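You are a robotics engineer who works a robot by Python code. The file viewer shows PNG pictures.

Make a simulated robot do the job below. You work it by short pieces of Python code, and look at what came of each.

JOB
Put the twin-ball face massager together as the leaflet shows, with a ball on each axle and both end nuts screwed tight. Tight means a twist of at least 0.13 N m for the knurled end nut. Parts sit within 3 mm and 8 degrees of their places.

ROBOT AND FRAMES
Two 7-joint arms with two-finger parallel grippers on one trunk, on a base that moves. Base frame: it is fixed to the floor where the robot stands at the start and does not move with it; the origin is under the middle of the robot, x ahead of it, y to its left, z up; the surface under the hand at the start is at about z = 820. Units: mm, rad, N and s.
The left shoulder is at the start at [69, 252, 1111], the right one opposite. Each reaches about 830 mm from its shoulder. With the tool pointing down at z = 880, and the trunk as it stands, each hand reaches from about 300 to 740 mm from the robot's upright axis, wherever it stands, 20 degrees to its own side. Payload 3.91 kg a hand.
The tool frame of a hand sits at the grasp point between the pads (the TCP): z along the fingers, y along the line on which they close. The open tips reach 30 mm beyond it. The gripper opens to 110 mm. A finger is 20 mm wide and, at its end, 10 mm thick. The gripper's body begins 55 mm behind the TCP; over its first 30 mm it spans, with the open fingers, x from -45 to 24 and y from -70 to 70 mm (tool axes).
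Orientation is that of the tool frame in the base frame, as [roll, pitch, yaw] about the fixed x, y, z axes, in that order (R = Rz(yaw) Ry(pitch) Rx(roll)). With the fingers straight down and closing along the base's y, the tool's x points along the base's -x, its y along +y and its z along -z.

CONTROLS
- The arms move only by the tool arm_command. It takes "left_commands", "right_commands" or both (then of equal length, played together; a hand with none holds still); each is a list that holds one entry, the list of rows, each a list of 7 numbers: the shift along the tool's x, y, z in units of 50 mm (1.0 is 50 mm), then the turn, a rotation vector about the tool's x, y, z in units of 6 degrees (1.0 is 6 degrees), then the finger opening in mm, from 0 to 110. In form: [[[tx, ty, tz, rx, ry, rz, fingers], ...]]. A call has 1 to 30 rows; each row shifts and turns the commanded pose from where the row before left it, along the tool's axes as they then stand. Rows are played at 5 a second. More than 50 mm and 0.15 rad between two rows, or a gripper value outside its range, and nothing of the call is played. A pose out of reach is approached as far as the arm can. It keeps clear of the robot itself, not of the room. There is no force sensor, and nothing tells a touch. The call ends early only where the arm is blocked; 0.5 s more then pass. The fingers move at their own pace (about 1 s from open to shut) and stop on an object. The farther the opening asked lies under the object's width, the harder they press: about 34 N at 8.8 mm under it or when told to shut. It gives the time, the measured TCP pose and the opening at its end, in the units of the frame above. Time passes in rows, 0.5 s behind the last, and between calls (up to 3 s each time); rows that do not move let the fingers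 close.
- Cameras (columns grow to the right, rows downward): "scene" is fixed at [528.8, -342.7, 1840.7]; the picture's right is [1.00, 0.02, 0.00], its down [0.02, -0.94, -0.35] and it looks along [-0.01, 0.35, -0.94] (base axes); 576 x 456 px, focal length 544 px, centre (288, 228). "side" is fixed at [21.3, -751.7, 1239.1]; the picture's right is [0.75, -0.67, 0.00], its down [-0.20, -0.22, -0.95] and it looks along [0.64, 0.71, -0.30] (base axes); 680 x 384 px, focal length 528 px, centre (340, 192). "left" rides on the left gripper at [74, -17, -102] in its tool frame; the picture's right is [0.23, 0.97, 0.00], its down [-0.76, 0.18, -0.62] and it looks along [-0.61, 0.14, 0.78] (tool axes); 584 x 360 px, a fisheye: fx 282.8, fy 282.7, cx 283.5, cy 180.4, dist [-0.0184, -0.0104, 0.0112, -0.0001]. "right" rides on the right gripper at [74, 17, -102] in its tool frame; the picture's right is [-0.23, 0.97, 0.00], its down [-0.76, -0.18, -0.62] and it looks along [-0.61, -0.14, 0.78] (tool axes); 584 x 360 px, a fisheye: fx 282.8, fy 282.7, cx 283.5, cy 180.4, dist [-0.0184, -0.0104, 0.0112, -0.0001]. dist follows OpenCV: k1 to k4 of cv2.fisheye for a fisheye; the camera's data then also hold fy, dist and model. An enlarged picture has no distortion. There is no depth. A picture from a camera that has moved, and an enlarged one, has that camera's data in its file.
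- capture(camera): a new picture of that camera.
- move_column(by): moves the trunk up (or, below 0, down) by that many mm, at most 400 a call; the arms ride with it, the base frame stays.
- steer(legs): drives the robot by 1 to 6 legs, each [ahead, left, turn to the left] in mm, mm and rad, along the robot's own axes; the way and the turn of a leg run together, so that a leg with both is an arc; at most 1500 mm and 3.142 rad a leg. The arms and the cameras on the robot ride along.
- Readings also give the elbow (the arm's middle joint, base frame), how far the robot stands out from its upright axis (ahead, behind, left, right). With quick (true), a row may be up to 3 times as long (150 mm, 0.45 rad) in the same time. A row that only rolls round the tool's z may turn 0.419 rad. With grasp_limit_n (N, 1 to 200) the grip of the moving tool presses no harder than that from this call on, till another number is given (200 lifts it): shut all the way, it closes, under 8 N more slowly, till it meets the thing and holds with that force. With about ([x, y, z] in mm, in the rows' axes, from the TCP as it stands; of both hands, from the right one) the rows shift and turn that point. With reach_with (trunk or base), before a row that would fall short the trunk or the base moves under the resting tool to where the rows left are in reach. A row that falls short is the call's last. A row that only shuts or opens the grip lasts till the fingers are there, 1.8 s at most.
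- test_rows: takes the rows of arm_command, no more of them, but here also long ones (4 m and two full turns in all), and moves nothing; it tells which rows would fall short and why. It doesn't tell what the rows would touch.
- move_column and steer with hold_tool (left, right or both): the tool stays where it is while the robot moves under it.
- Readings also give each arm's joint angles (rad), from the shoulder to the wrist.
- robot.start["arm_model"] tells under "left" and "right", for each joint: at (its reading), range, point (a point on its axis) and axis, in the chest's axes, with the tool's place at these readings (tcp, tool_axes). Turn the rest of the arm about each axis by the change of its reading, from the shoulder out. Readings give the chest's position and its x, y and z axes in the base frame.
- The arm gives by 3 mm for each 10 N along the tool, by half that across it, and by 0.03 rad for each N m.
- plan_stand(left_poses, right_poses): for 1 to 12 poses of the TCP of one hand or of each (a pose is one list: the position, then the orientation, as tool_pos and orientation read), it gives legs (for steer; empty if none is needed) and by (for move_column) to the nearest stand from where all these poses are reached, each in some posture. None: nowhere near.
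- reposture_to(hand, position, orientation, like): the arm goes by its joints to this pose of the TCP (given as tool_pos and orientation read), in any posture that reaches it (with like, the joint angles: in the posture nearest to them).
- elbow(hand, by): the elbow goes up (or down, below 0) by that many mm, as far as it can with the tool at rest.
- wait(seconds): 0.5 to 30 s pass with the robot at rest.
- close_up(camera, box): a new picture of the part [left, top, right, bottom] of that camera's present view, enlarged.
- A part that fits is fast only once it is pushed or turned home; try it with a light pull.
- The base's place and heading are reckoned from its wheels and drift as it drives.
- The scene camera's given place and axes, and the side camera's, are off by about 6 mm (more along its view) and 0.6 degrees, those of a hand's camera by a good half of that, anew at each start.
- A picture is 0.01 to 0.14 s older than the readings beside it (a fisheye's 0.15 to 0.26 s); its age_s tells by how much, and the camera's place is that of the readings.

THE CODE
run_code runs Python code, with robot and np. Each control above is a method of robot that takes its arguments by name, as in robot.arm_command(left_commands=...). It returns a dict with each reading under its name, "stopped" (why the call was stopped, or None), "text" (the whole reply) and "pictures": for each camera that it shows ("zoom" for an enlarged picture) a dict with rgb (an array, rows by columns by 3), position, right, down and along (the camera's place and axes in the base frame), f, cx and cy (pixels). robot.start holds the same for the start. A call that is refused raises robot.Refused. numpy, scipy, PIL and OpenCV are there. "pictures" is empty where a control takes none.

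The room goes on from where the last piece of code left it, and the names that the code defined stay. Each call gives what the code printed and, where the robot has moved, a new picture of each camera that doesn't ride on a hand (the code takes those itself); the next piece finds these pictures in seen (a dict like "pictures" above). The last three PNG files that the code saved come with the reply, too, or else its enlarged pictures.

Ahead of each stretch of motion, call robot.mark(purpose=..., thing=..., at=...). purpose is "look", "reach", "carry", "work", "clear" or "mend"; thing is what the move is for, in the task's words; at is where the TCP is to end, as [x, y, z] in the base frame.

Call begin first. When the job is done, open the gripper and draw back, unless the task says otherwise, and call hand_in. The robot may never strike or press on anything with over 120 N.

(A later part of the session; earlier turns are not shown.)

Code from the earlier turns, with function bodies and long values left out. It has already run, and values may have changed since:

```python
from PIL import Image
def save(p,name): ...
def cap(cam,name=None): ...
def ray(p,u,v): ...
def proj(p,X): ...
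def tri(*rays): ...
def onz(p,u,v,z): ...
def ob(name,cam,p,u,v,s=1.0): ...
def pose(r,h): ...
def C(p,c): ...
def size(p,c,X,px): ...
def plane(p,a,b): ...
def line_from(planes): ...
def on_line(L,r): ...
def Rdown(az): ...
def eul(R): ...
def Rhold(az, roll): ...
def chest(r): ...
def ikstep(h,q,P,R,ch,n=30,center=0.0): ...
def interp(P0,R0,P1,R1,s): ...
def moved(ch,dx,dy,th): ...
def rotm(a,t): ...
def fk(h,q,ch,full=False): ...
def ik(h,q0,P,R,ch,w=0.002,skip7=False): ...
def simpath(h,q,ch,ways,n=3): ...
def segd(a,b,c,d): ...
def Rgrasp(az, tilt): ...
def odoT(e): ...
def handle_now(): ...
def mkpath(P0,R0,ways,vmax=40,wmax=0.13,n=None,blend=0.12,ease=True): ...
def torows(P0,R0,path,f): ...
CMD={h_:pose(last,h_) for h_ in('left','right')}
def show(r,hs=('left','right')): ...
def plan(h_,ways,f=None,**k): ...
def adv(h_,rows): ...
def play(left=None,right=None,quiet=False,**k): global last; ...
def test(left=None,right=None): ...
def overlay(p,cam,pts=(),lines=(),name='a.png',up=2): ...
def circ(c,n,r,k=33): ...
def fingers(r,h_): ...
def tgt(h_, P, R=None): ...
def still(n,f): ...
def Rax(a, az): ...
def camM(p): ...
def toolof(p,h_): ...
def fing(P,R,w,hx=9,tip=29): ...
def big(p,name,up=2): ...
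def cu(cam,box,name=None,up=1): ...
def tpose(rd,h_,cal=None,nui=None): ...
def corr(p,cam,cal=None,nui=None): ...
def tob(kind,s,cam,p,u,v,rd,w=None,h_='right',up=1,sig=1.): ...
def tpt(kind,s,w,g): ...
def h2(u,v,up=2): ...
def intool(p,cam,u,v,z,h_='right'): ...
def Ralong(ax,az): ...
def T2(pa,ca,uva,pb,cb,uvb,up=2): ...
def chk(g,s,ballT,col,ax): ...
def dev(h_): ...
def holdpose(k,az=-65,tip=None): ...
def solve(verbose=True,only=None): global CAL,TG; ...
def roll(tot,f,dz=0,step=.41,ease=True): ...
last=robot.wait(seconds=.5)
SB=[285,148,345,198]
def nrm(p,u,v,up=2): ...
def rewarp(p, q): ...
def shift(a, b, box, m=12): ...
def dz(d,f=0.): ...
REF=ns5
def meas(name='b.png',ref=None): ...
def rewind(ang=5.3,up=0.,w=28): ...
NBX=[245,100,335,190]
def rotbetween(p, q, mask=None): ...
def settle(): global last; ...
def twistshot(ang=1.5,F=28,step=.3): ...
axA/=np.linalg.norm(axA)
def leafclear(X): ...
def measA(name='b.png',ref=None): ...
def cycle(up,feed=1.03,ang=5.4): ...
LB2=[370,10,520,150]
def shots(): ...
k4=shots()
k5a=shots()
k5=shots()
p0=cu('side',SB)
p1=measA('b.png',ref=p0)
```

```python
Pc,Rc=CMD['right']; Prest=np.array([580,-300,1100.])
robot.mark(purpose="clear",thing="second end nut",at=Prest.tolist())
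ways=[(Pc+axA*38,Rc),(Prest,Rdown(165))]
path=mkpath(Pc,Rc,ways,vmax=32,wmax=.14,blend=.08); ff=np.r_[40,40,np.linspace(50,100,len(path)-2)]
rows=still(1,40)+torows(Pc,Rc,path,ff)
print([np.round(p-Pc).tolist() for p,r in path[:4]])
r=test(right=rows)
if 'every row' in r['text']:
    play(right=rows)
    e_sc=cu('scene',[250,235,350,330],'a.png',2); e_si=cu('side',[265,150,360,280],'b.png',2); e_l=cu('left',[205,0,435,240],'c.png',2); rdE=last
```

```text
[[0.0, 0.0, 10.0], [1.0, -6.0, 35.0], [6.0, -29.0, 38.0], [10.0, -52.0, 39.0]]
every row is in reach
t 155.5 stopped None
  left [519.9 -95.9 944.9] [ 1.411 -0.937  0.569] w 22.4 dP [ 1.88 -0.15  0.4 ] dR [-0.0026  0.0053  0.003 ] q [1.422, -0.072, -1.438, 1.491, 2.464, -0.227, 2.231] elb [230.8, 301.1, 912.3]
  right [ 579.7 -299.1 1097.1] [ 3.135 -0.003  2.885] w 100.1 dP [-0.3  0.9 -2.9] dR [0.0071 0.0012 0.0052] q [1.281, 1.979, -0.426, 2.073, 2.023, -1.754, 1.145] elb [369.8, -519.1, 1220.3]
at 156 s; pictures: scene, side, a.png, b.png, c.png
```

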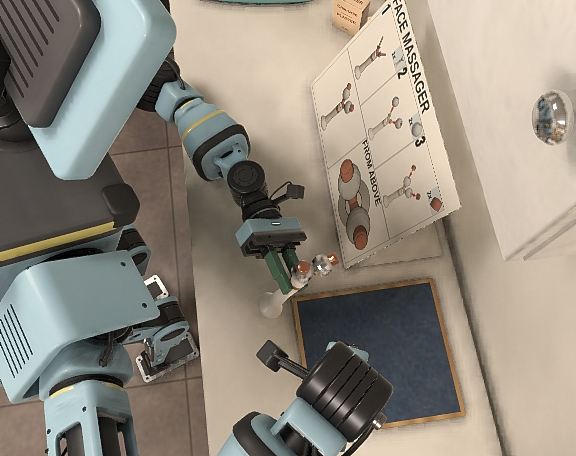

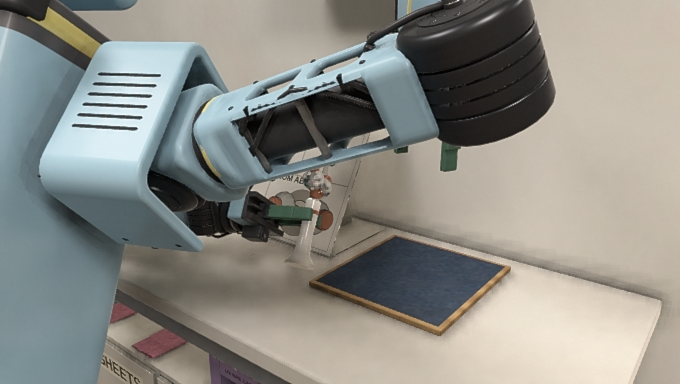

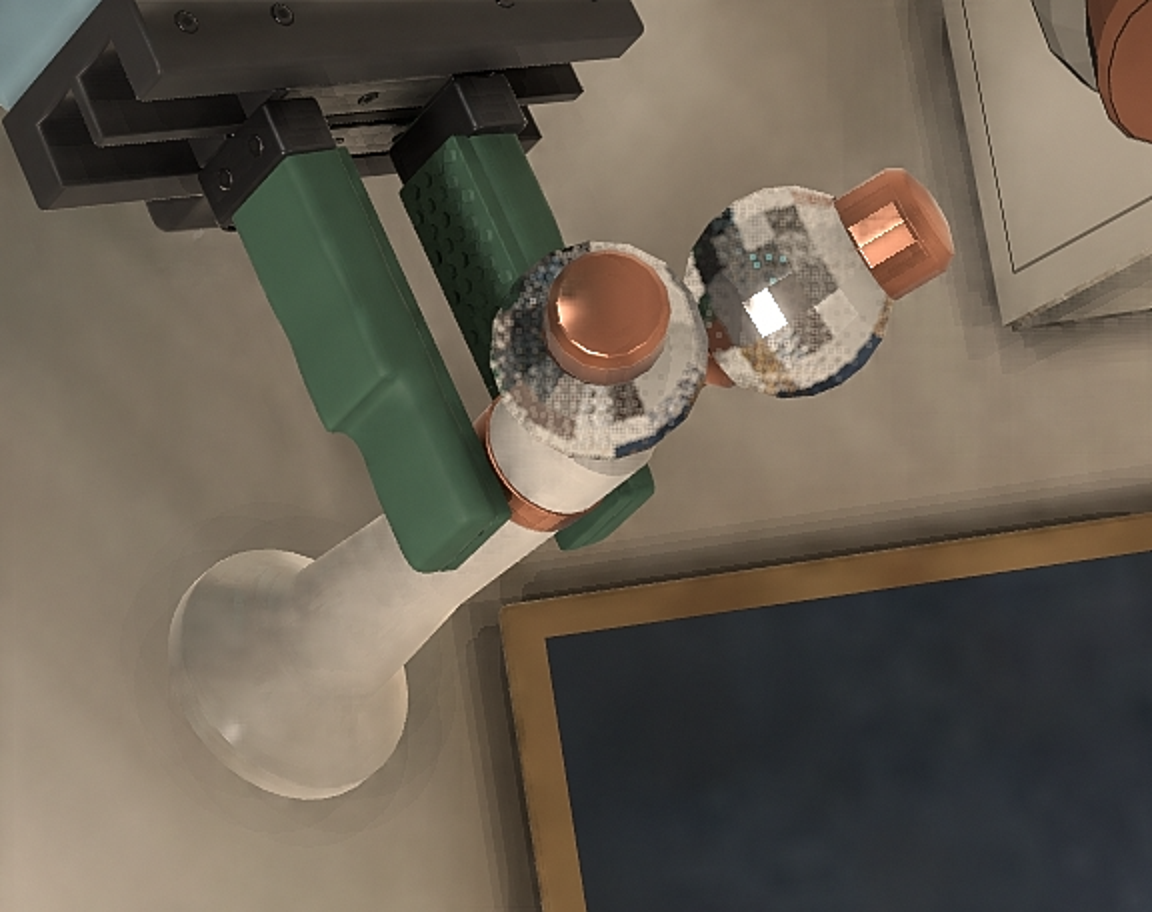

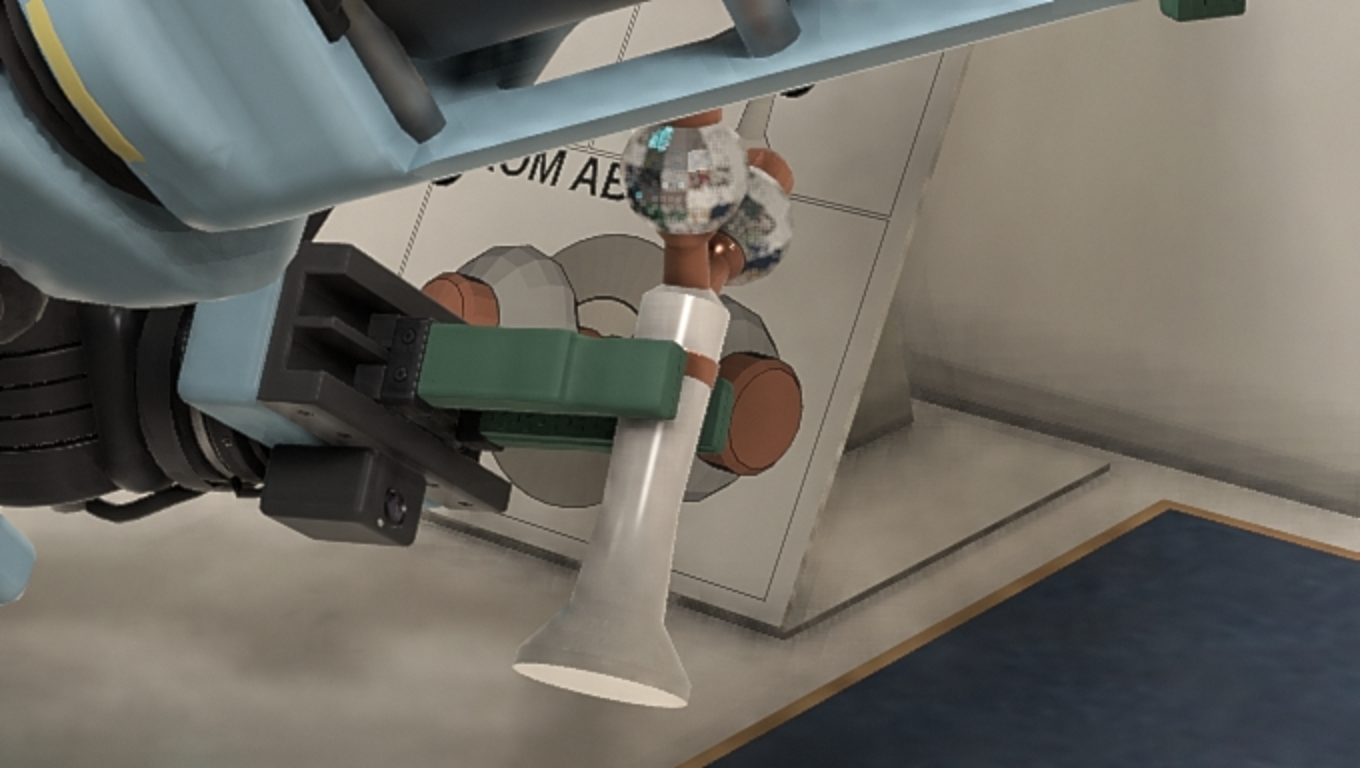

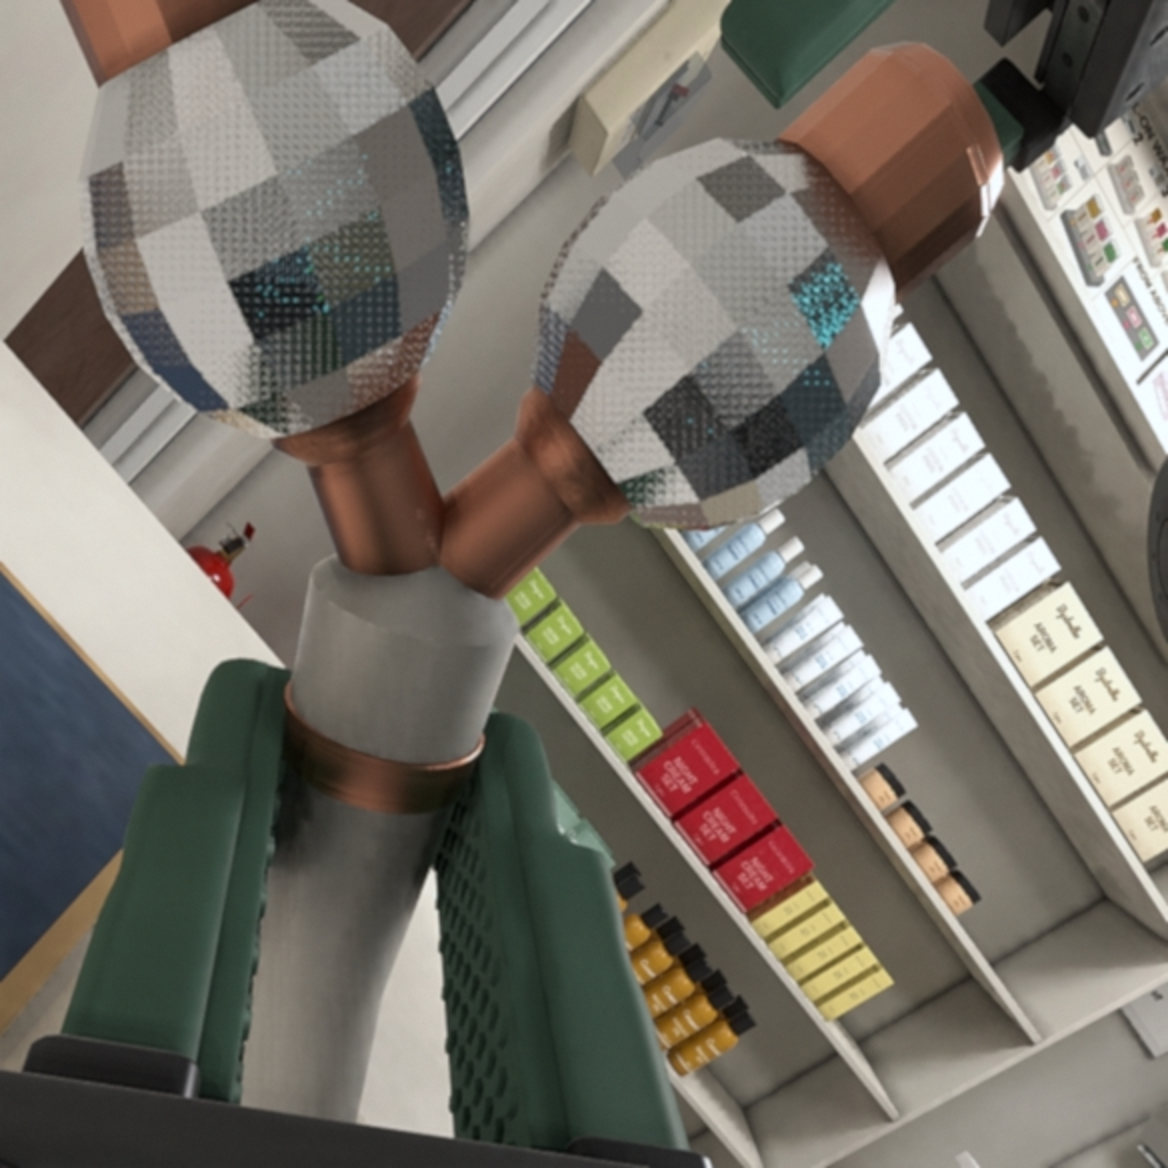

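```python
ft,e1=T2(e_si,'side',(602,683),e_sc,'scene',(288,674)); bA,e2=T2(e_si,'side',(686,176),e_sc,'scene',(599,350)); bB,e3=T2(e_si,'side',(735,224),e_sc,'scene',(790,291))
print(ft,e1,bA,e2,bB,e3,np.linalg.norm(bA-bB))
hh=(bA+bB)/2-ft; print(np.linalg.norm(hh)); hh/=np.linalg.norm(hh); print('perp check',np.degrees(hh@(bA-bB)/np.linalg.norm(bA-bB)))
Pl,Rl=CMD['left']; hT=Rl.T@hh; fT=Rl.T@(ft-hh*1.0-Pl); print('in tool',hT,fT)
fb=ft-hh*1.0
overlay(e_si,'side',[fb,bA,bB],[circ(fb,hh,23.5),np.array([fb,fb+hh*150])],'a.png')
overlay(e_sc,'scene',[fb,bA,bB],[circ(fb,hh,23.5),circ(fb+hh*3,hh,24),np.array([fb,fb+hh*150])],'b.png')
RS=Rax(hT,-65); FOOT=np.array([488,-58,820.5]); PS=FOOT-RS@fT; print(PS,RS[:,2])
simpath('left',last['left_joint angles'],chest(last),[('stand',PS,RS),('back',PS-RS[:,2]*70+[0,0,10],RS)])
```

```text
[ 486.9518 -134.297   880.1025] [0.05, 0.05] [ 541.1092 -105.6659 1005.7582] [0.31, 0.31] [573.4979 -87.4529 981.2432] [0.33, 0.33] 44.51659068417455
138.68183175313726
perp check -1.7257862233456416
in tool [0.999  0.0087 0.0448] [-80.6719  -2.4142  15.6078]
[478.3335 -41.3124 900.4091] [ 0.4222 -0.9054  0.0448]
  stand [ 1.15  0.08 -1.22  1.65  1.87 -0.46  1.98] err 0.0 0.000 marg 0.48 elb [154. 315. 851.] sw 479
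  back [ 1.04  0.22 -1.05  1.81  1.82 -0.61  2.02] err 0.0 0.000 marg 0.63 elb [105. 342. 836.] sw 444
at 156 s; pictures: a.png, b.png
```

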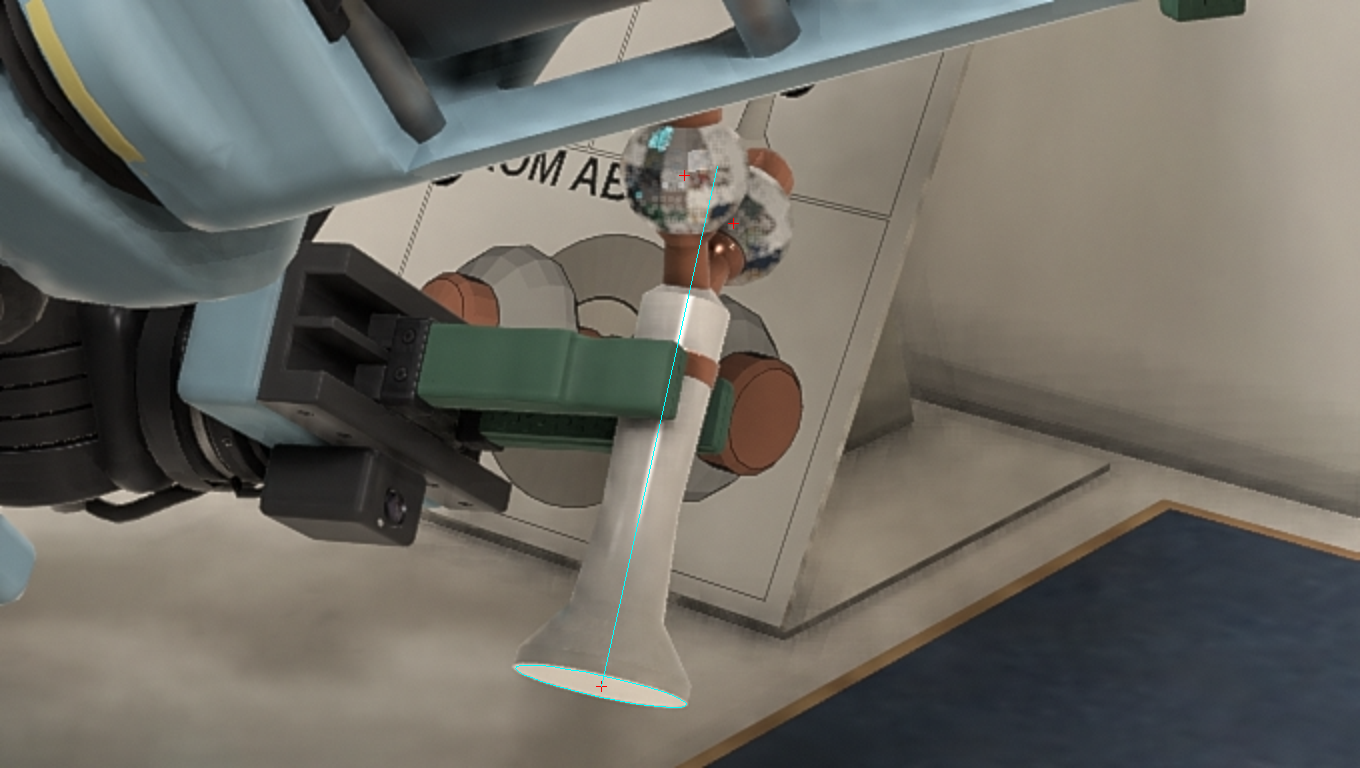

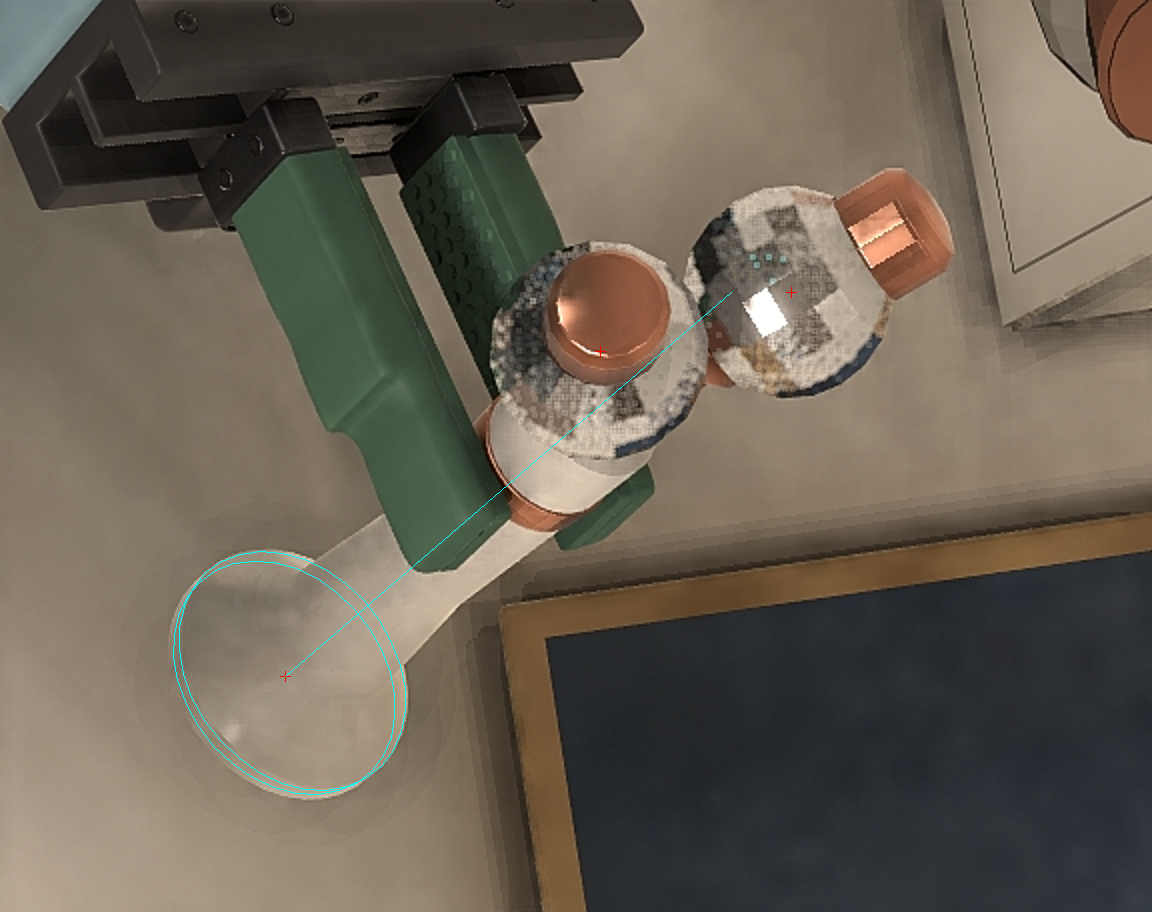

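```python
S0=C(robot.start['pictures']['scene'],'scene'); ea,eb=onz(S0,172,30,820.5),onz(S0,203,390,820.5); ed=(eb-ea)/np.linalg.norm(eb-ea); en=np.array([-ed[1],ed[0],0]); print(ea,eb,en)
def armclear(E,W):
    u=(E-W)/np.linalg.norm(E-W); best=1e9
    for s,r_ in((0,45),(45,50),(70,68),(100,68),(140,64),(190,55),(250,50),(309,62)):
        X=circ(W+u*s,u,r_,49); dx=np.maximum(0,-((X-ea)@en)); dz_=X[:,2]-820.5
        best=min(best,np.where(dz_>0,np.hypot(dx,dz_),np.where(dx>0,dx,dz_)).min())
    return round(float(best))
print('now',armclear(*fk('left',last['left_joint angles'],chest(last),True)[2][[3,5]]))
Pl,Rl=CMD['left']; ch=chest(last)
def elbow_for(P,R,zE):
    S=fk('left',last['left_joint angles'],ch,True)[2][1]; W=P-R[:,2]*190; d=np.linalg.norm(W-S); u=(W-S)/d
    a=(334**2-309**2+d*d)/(2*d); X=circ(S+u*a,u,np.sqrt(334**2-a*a),361); X=X[X[:,1]+X[:,0]*.8>(S+u*a)@[.8,1,0]]
    return X[np.argmin(abs(X[:,2]-zE))],W
for F,az in(([430,-50,820.5],-50),([420,-45,820.5],-45),([415,-60,820.5],-42)):
    RS=Rax(hT,az); PS=np.array(F)-RS@fT
    print(F,az,PS.round(),'foot from edge',round((np.array(F)-ea)@en),[(zE,armclear(*elbow_for(PS,RS,zE))) for zE in(820,850,880,910)],'mid',[armclear(*elbow_for(*interp(Pl,Rl,PS+[0,0,35],RS,.6),zE)) for zE in(860,890)])
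    _=test(left=plan('left',[(PS+[0,0,30],RS),(PS,RS),(PS-RS[:,2]*55+[0,0,12],RS)],vmax=25))
```

```text
[231.1717 506.6709 820.5   ] [ 371.8105 -278.9903  820.5   ] [0.9844 0.1762 0.    ]
now 34
[430, -50, 820.5] -50 [416. -36. 900.] foot from edge 98 [(820, 5), (850, 6), (880, 8), (910, 13)] mid [18, 29]
every row is in reach
[420, -45, 820.5] -45 [405. -33. 900.] foot from edge 89 [(820, 20), (850, 17), (880, 18), (910, 20)] mid [21, 31]
every row is in reach
[415, -60, 820.5] -42 [400. -48. 900.] foot from edge 81 [(820, 28), (850, 25), (880, 24), (910, 26)] mid [23, 32]
every row is in reach
at 156 s; pictures: scene, side
```

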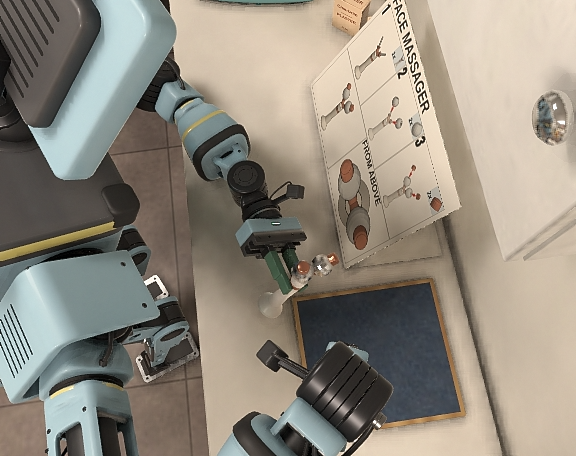

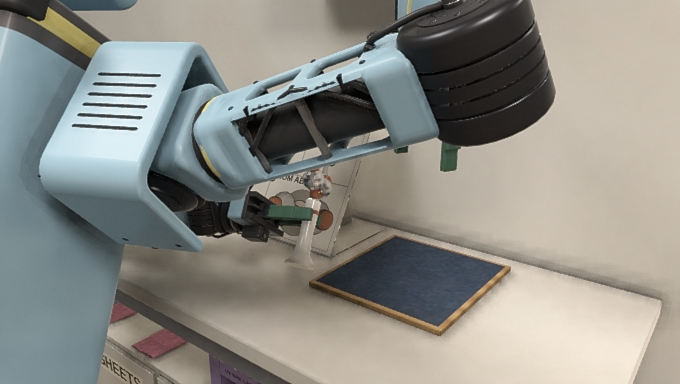

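```python
FOOT=np.array([418,-55,820.5]); RS=Rax(hT,-42); PS=FOOT-RS@fT
Pl,Rl=CMD['left']
ways=[(interp(Pl,Rl,PS,RS,.9)[0]*[1,1,0]+[0,0,940],interp(Pl,Rl,PS,RS,.9)[1]),(PS+[0,0,8],RS)]
rows=plan('left',ways,vmax=22,wmax=.11); r=test(left=rows)
if 'every row' in r['text']:
    robot.mark(purpose="carry",thing="face massager",at=PS.round(0).tolist())
    play(left=rows)
    print('forearm clearance',armclear(*fk('left',last['left_joint angles'],chest(last),True)[2][[3,5]]))
    c=proj(C(seen['scene'],'scene'),FOOT+[0,0,90]); h_sc=cu('scene',[int(c[0])-45,int(c[1])-45,int(c[0])+45,int(c[1])+45],'a.png',2)
    h_si=cu('side',[185,180,300,315],'b.png',2)
```

```text
every row is in reach
t 157.8 stopped None
  left [403.3 -43.7 908.6] [ 0.308 -1.524  2.095] w 22.4 dP [ 0.72 -0.28  0.19] dR [-0.0039  0.0038 -0.0055] q [1.651, 0.145, -1.97, 2.096, 2.328, 0.792, 1.843] elb [218.3, 381.3, 964.7]
  right [ 579.8 -298.8 1097.1] [ 3.137 -0.001  2.883] w 100.1 dP [-0.2  1.2 -2.9] dR [ 0.0047 -0.0002  0.0032] q [1.279, 1.977, -0.421, 2.072, 2.021, -1.756, 1.147] elb [372.7, -516.1, 1213.3]
forearm clearance 36
at 158 s; pictures: scene, side, a.png, b.png
```

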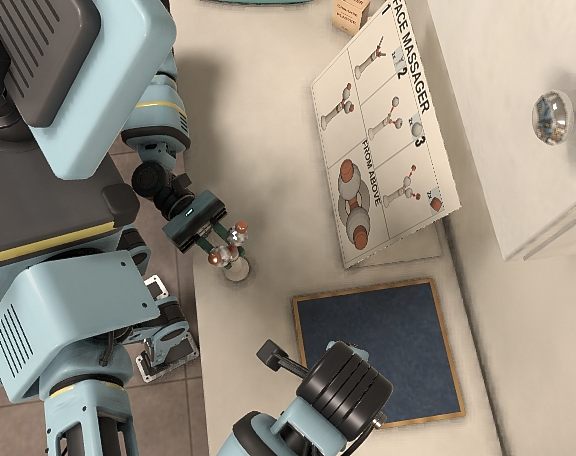

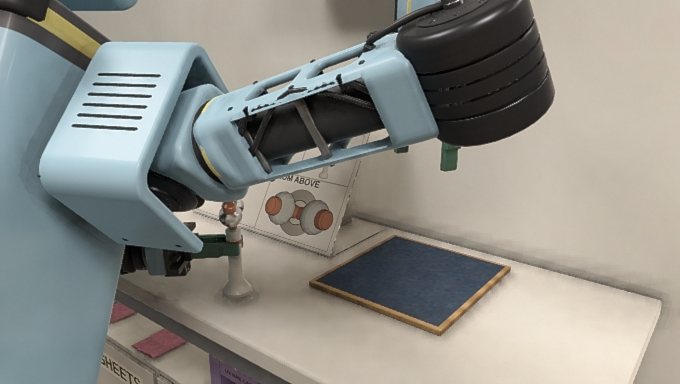

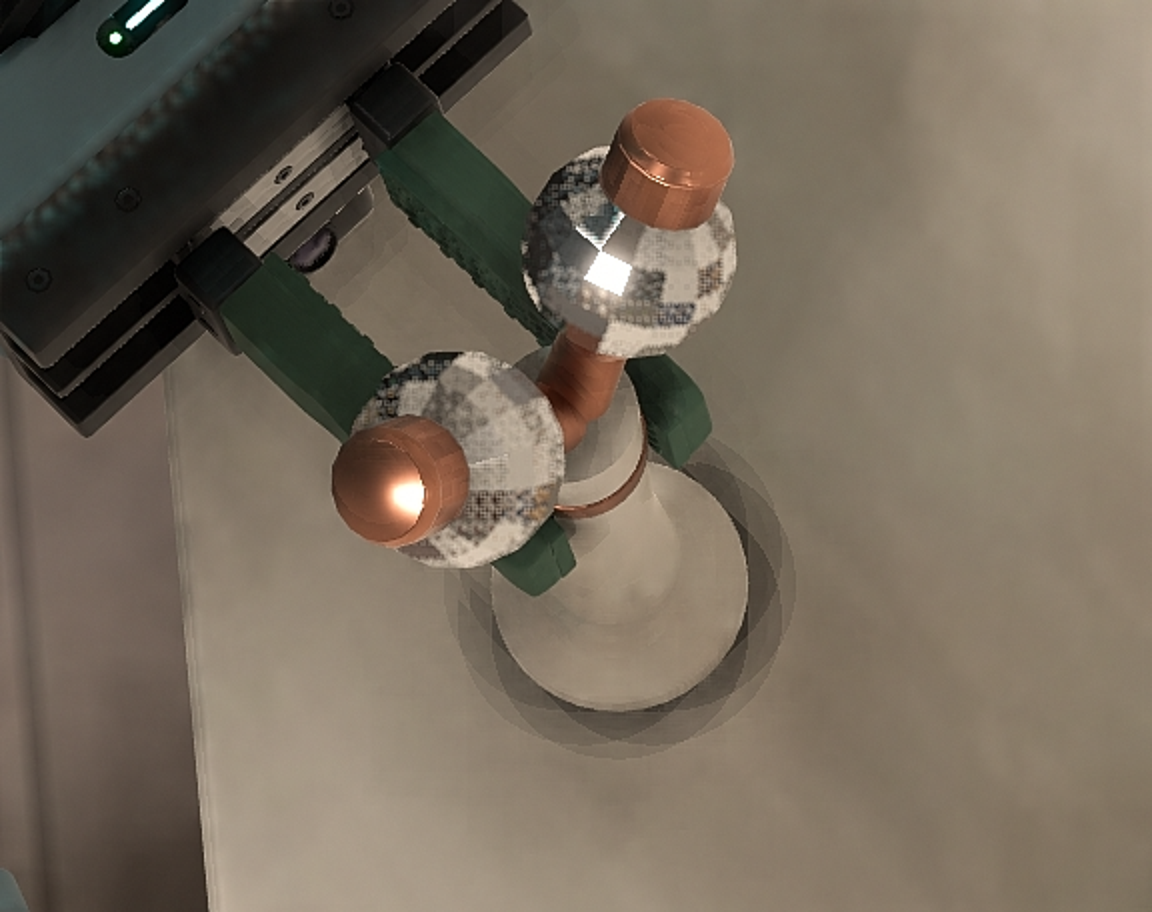

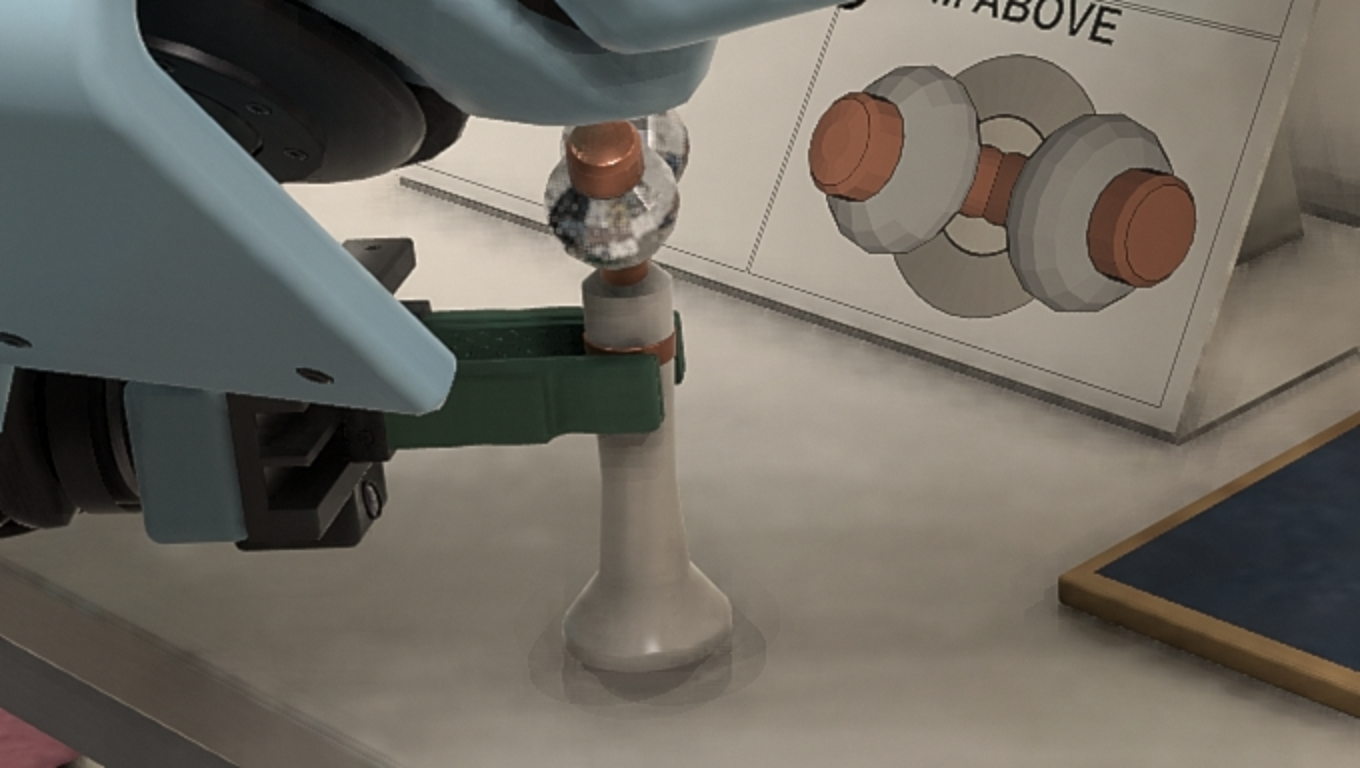

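```python
ft,e1=T2(h_si,'side',(648,629),h_sc,'scene',(620,586)); bA,e2=T2(h_si,'side',(612,200),h_sc,'scene',(457,460)); bB,e3=T2(h_si,'side',(629,148),h_sc,'scene',(629,250))
hh=(bA+bB)/2-ft; hh/=np.linalg.norm(hh); print(ft,e1,bA,e2,bB,e3,'lean deg',np.degrees(hh[:2]))
fb=ft-hh*1.5
overlay(h_si,'side',[fb,bA,bB],[circ(fb,hh,23.5),circ(fb+hh*3,hh,24),np.array([fb,fb+hh*150])],'a.png')
q=C(h_si,'side'); top=onz(q,*h2(1059,578),829.9); o_,d_=ray(q,*h2(1059,604)); print('table z by tray corner',on_line((top,np.array([0,0,1.])),(o_,d_)))
```

```text
[417.1524 -55.4043 829.0954] [0.02, 0.02] [404.4488 -73.8094 968.7878] [0.21, 0.21] [430.7524 -36.8392 968.2193] [0.59, 0.59] lean deg [0.1842 0.0329]
table z by tray corner [ 524.8829 -110.4458  821.2869]
at 158 s; pictures: a.png
```

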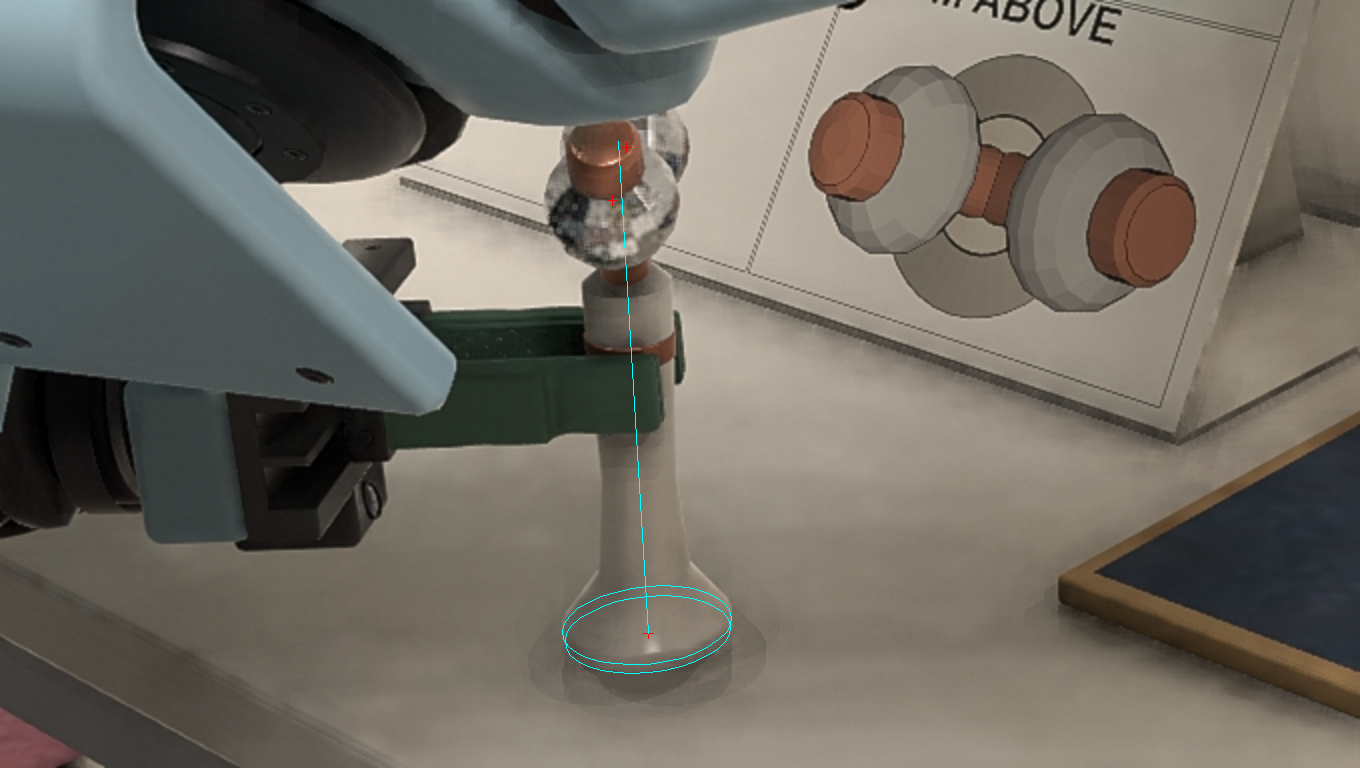

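```python
FB=[205,240,275,310]; q0=cu('side',FB)
Pl,Rl=CMD['left']
play(left=torows(Pl,Rl,[(Pl-[0,0,d],Rl) for d in(2.5,5.2,7.2,8.3)],0.))
q1=cu('side',FB,'a.png',2)
c=proj(C(q0,'side'),fb+[0,0,10]).astype(int); s,cc=shift(q0['rgb'],q1['rgb'],(c[0]-45,c[1]-75,c[0]+45,c[1]+8),35)
sc=(proj(C(q0,'side'),fb+[0,0,19])-proj(C(q0,'side'),fb+[0,0,20]))[1]; print('foot went down',s[1]/sc,cc)
c=proj(C(q0,'side'),fb+[0,0,80]).astype(int); s,cc=shift(q0['rgb'],q1['rgb'],(c[0]-120,max(c[1]-15,0),c[0]+50,c[1]+50),35)
sc=(proj(C(q0,'side'),fb+[0,0,79])-proj(C(q0,'side'),fb+[0,0,80]))[1]; print('grip went down',s[1]/sc,cc)
```

```text
t 158.9 stopped None
  left [402.6 -44.  900.2] [ 0.294 -1.525  2.111] w 22.4 dP [ 0.02 -0.58  0.09] dR [-0.0027  0.0038 -0.0035] q [1.63, 0.15, -1.976, 2.08, 2.299, 0.782, 1.852] elb [214.5, 384.5, 954.6]
  right [ 579.8 -298.9 1097.1] [ 3.137 -0.001  2.883] w 100.1 dP [-0.2  1.1 -2.9] dR [ 0.0047 -0.0002  0.0032] q [1.279, 1.979, -0.422, 2.072, 2.021, -1.756, 1.147] elb [372.7, -516.1, 1213.3]
foot went down 7.275152714597129 0.9745437502861023
grip went down 7.634406930795601 0.9986307621002197
at 159 s; pictures: scene, side, a.png
```

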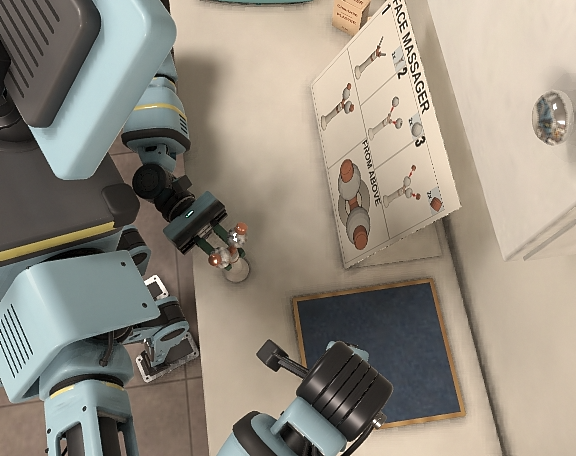

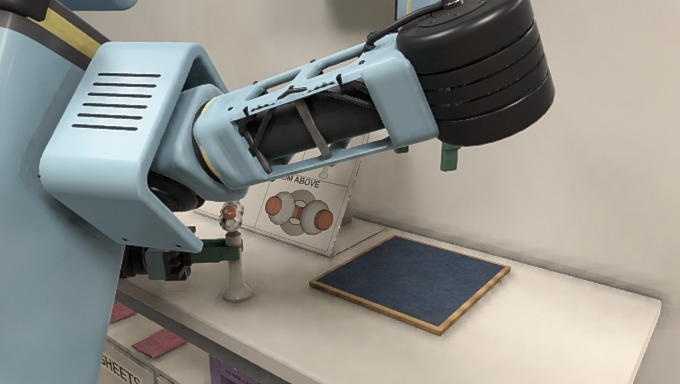

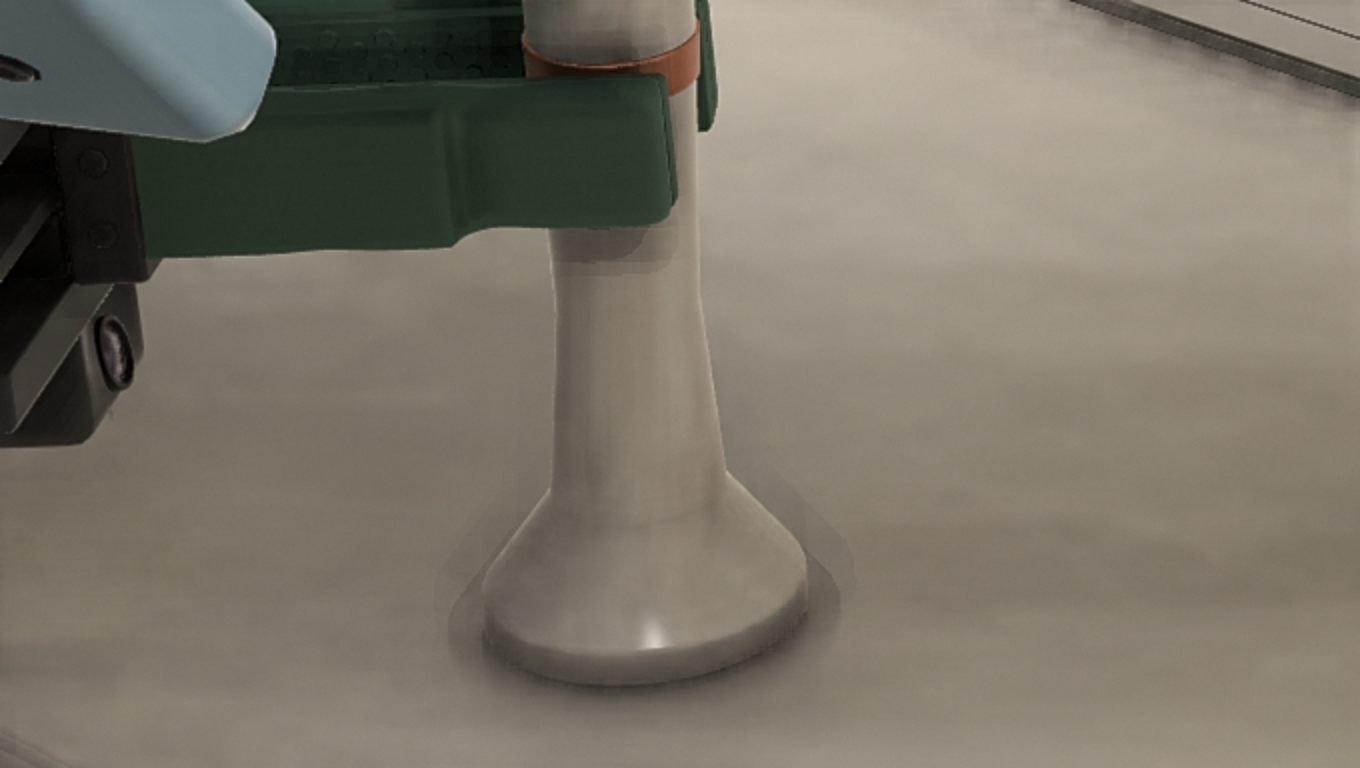

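```python
Pl,Rl=CMD['left']; back=-Rl[:,2]*[1,1,0]; back/=np.linalg.norm(back)
Pend=Pl+back*95+[0,0,70]
path=mkpath(Pl,Rl,[(Pl+back*60+[0,0,2],Rl),(Pend,Rl)],vmax=22,blend=.08)
rows=torows(Pl,Rl,path,np.minimum(100,np.linspace(70,150,len(path))))
r=test(left=rows)
robot.mark(purpose="clear",thing="face massager",at=Pend.round(0).tolist())
play(left=still(1,28)+still(1,64))
q2=cu('side',FB); c=proj(C(q0,'side'),fb+[0,0,3]).astype(int); s,cc=shift(q1['rgb'],q2['rgb'],(c[0]-60,c[1]-90,c[0]+60,c[1]+8),25); print('moved on release px',s,cc)
if 'every row' in r['text'] and np.abs(s).max()<5:
    play(left=rows)
    z_sc=cu('scene',[205,210,275,290],'a.png',2); z_si=cu('side',[190,185,285,310],'b.png',2); z_l=cu('left',[190,10,400,200],'c.png',2)
```

```text
every row is in reach
t 160.0 stopped None
  left [402.3 -44.4 900.3] [ 0.275 -1.523  2.135] w 63.7 dP [-0.28 -0.98  0.19] dR [-0.0039  0.002   0.0016] q [1.627, 0.147, -1.976, 2.082, 2.302, 0.791, 1.843] elb [214.9, 382.1, 955.8]
  right [ 579.8 -298.9 1097. ] [ 3.137 -0.001  2.883] w 100.1 dP [-0.2  1.1 -3. ] dR [ 0.0047 -0.0002  0.0032] q [1.279, 1.977, -0.422, 2.072, 2.021, -1.756, 1.147] elb [372.7, -516.1, 1213.3]
moved on release px [0.3618 1.2894] 0.9851033091545105
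t 162.1 stopped None
  left [332.   19.6 971.1] [ 0.312 -1.525  2.098] w 99.7 dP [ 0.02 -0.55  0.99] dR [-0.0031  0.0045  0.0015] q [1.787, 0.384, -2.007, 2.485, 2.412, 0.895, 1.745] elb [178.7, 452.4, 1009.1]
  right [ 579.9 -298.9 1096.9] [ 3.137 -0.001  2.883] w 100.1 dP [-0.1  1.1 -3.1] dR [ 0.0047 -0.0002  0.0032] q [1.279, 1.977, -0.426, 2.073, 2.019, -1.752, 1.147] elb [369.3, -516.4, 1216.0]
at 162 s; pictures: scene, side, a.png, b.png, c.png
```

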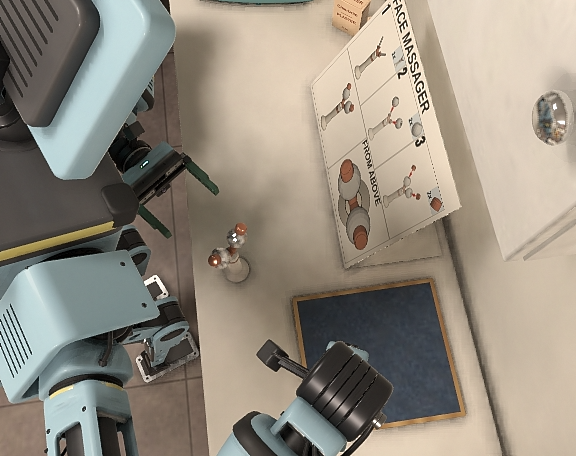

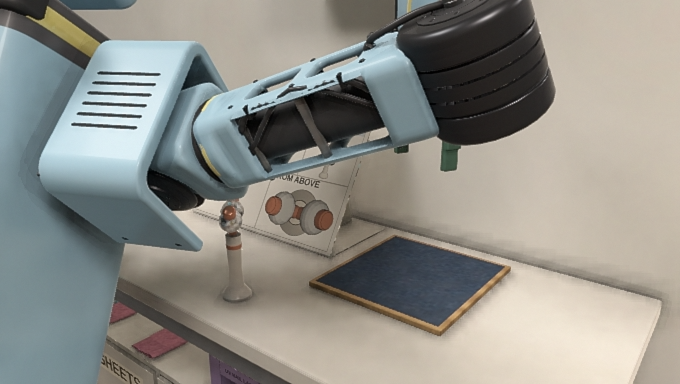

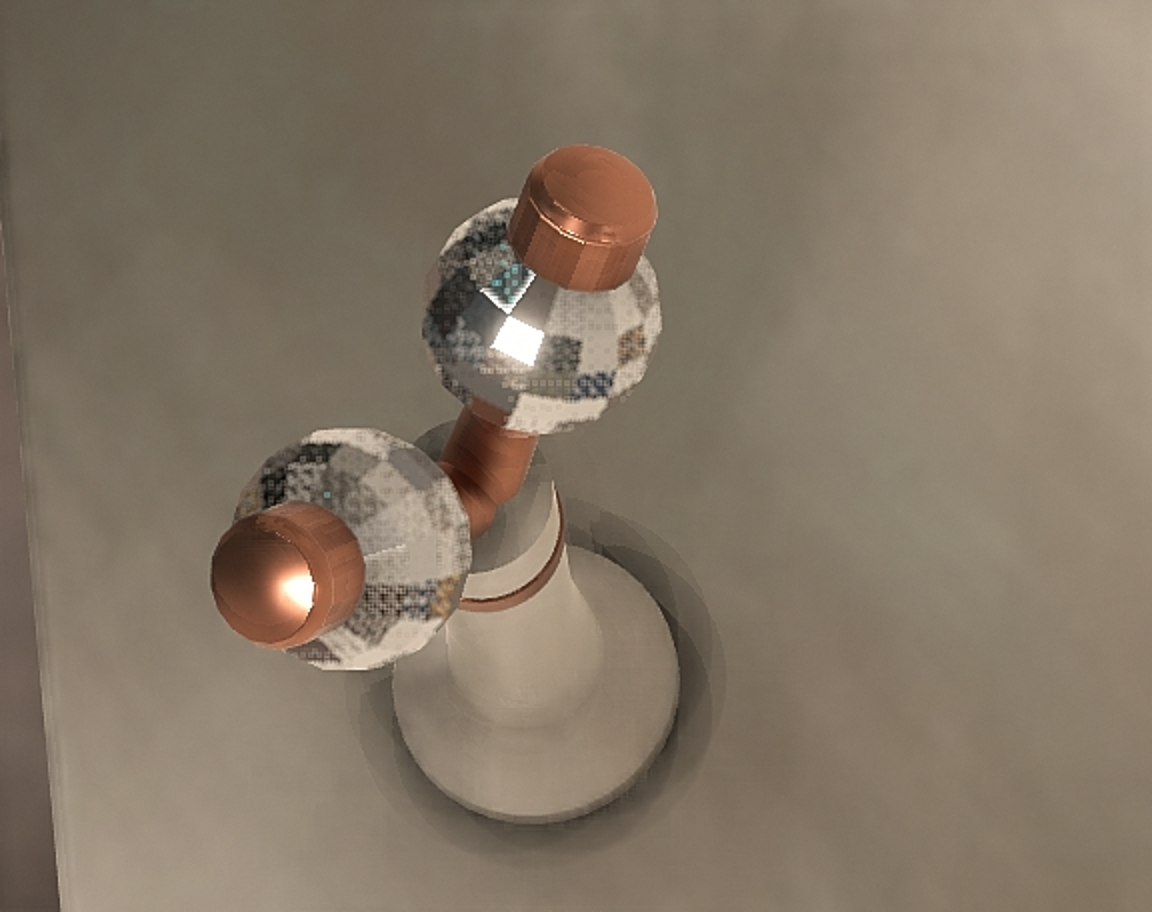

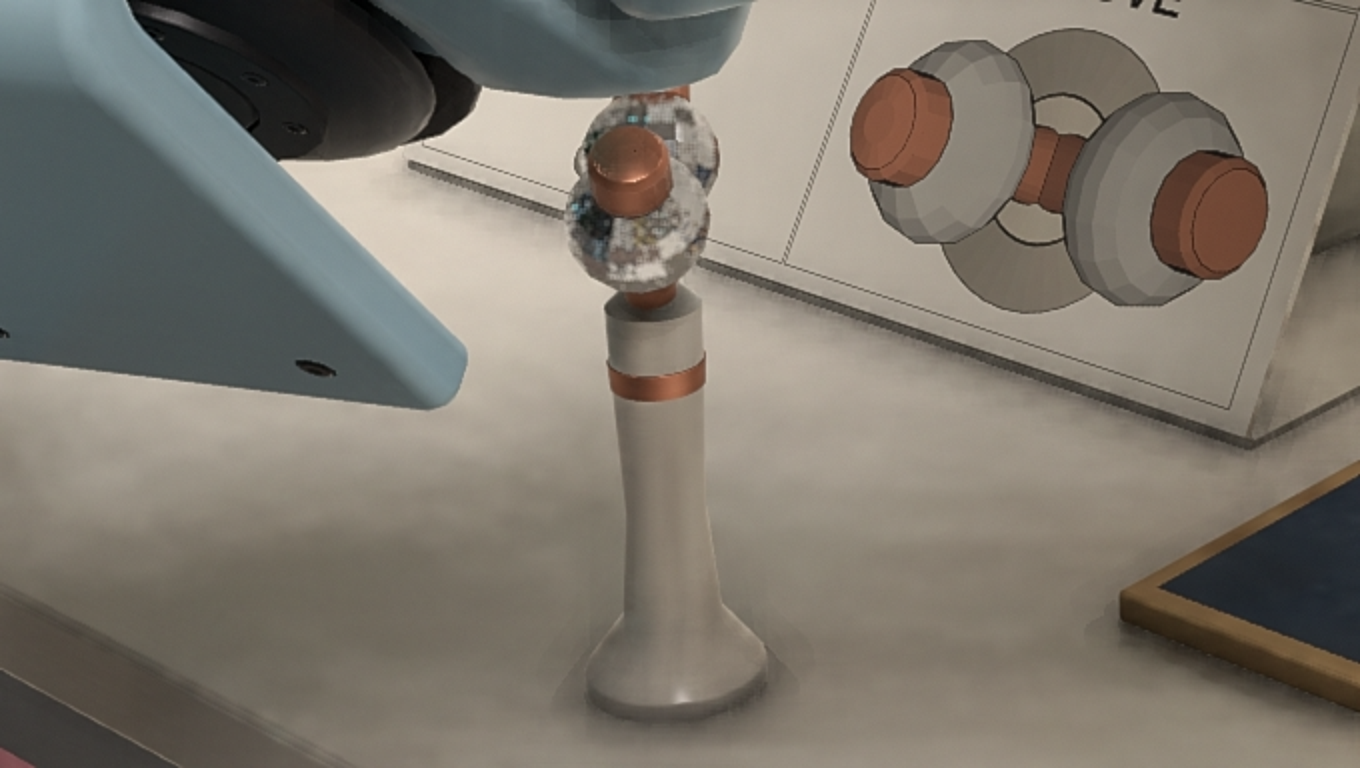

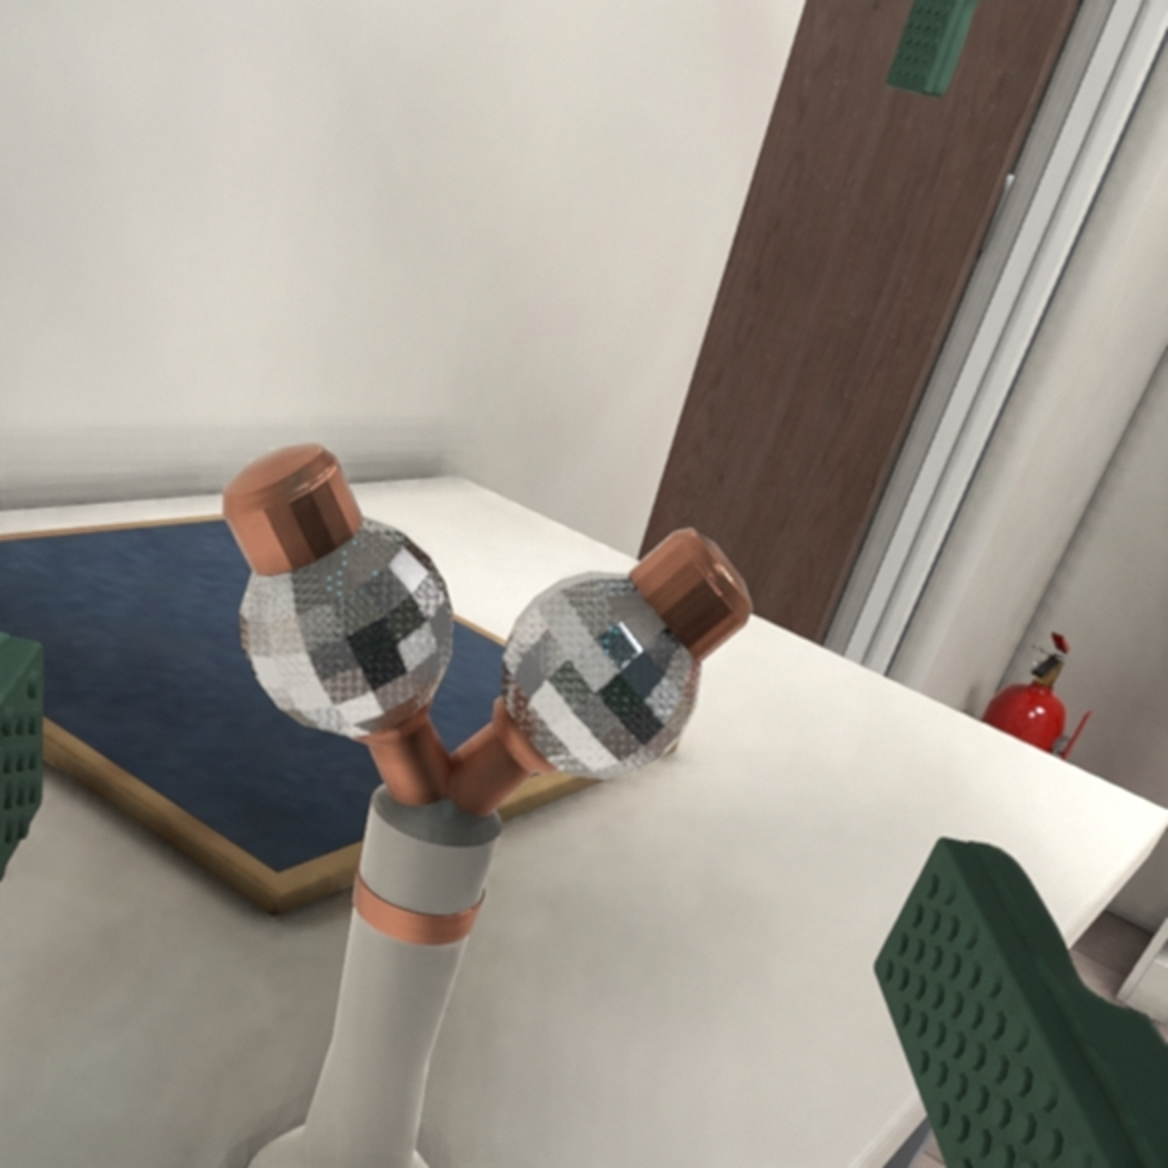

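Request:
hand_in()

```text
Handed in.
```

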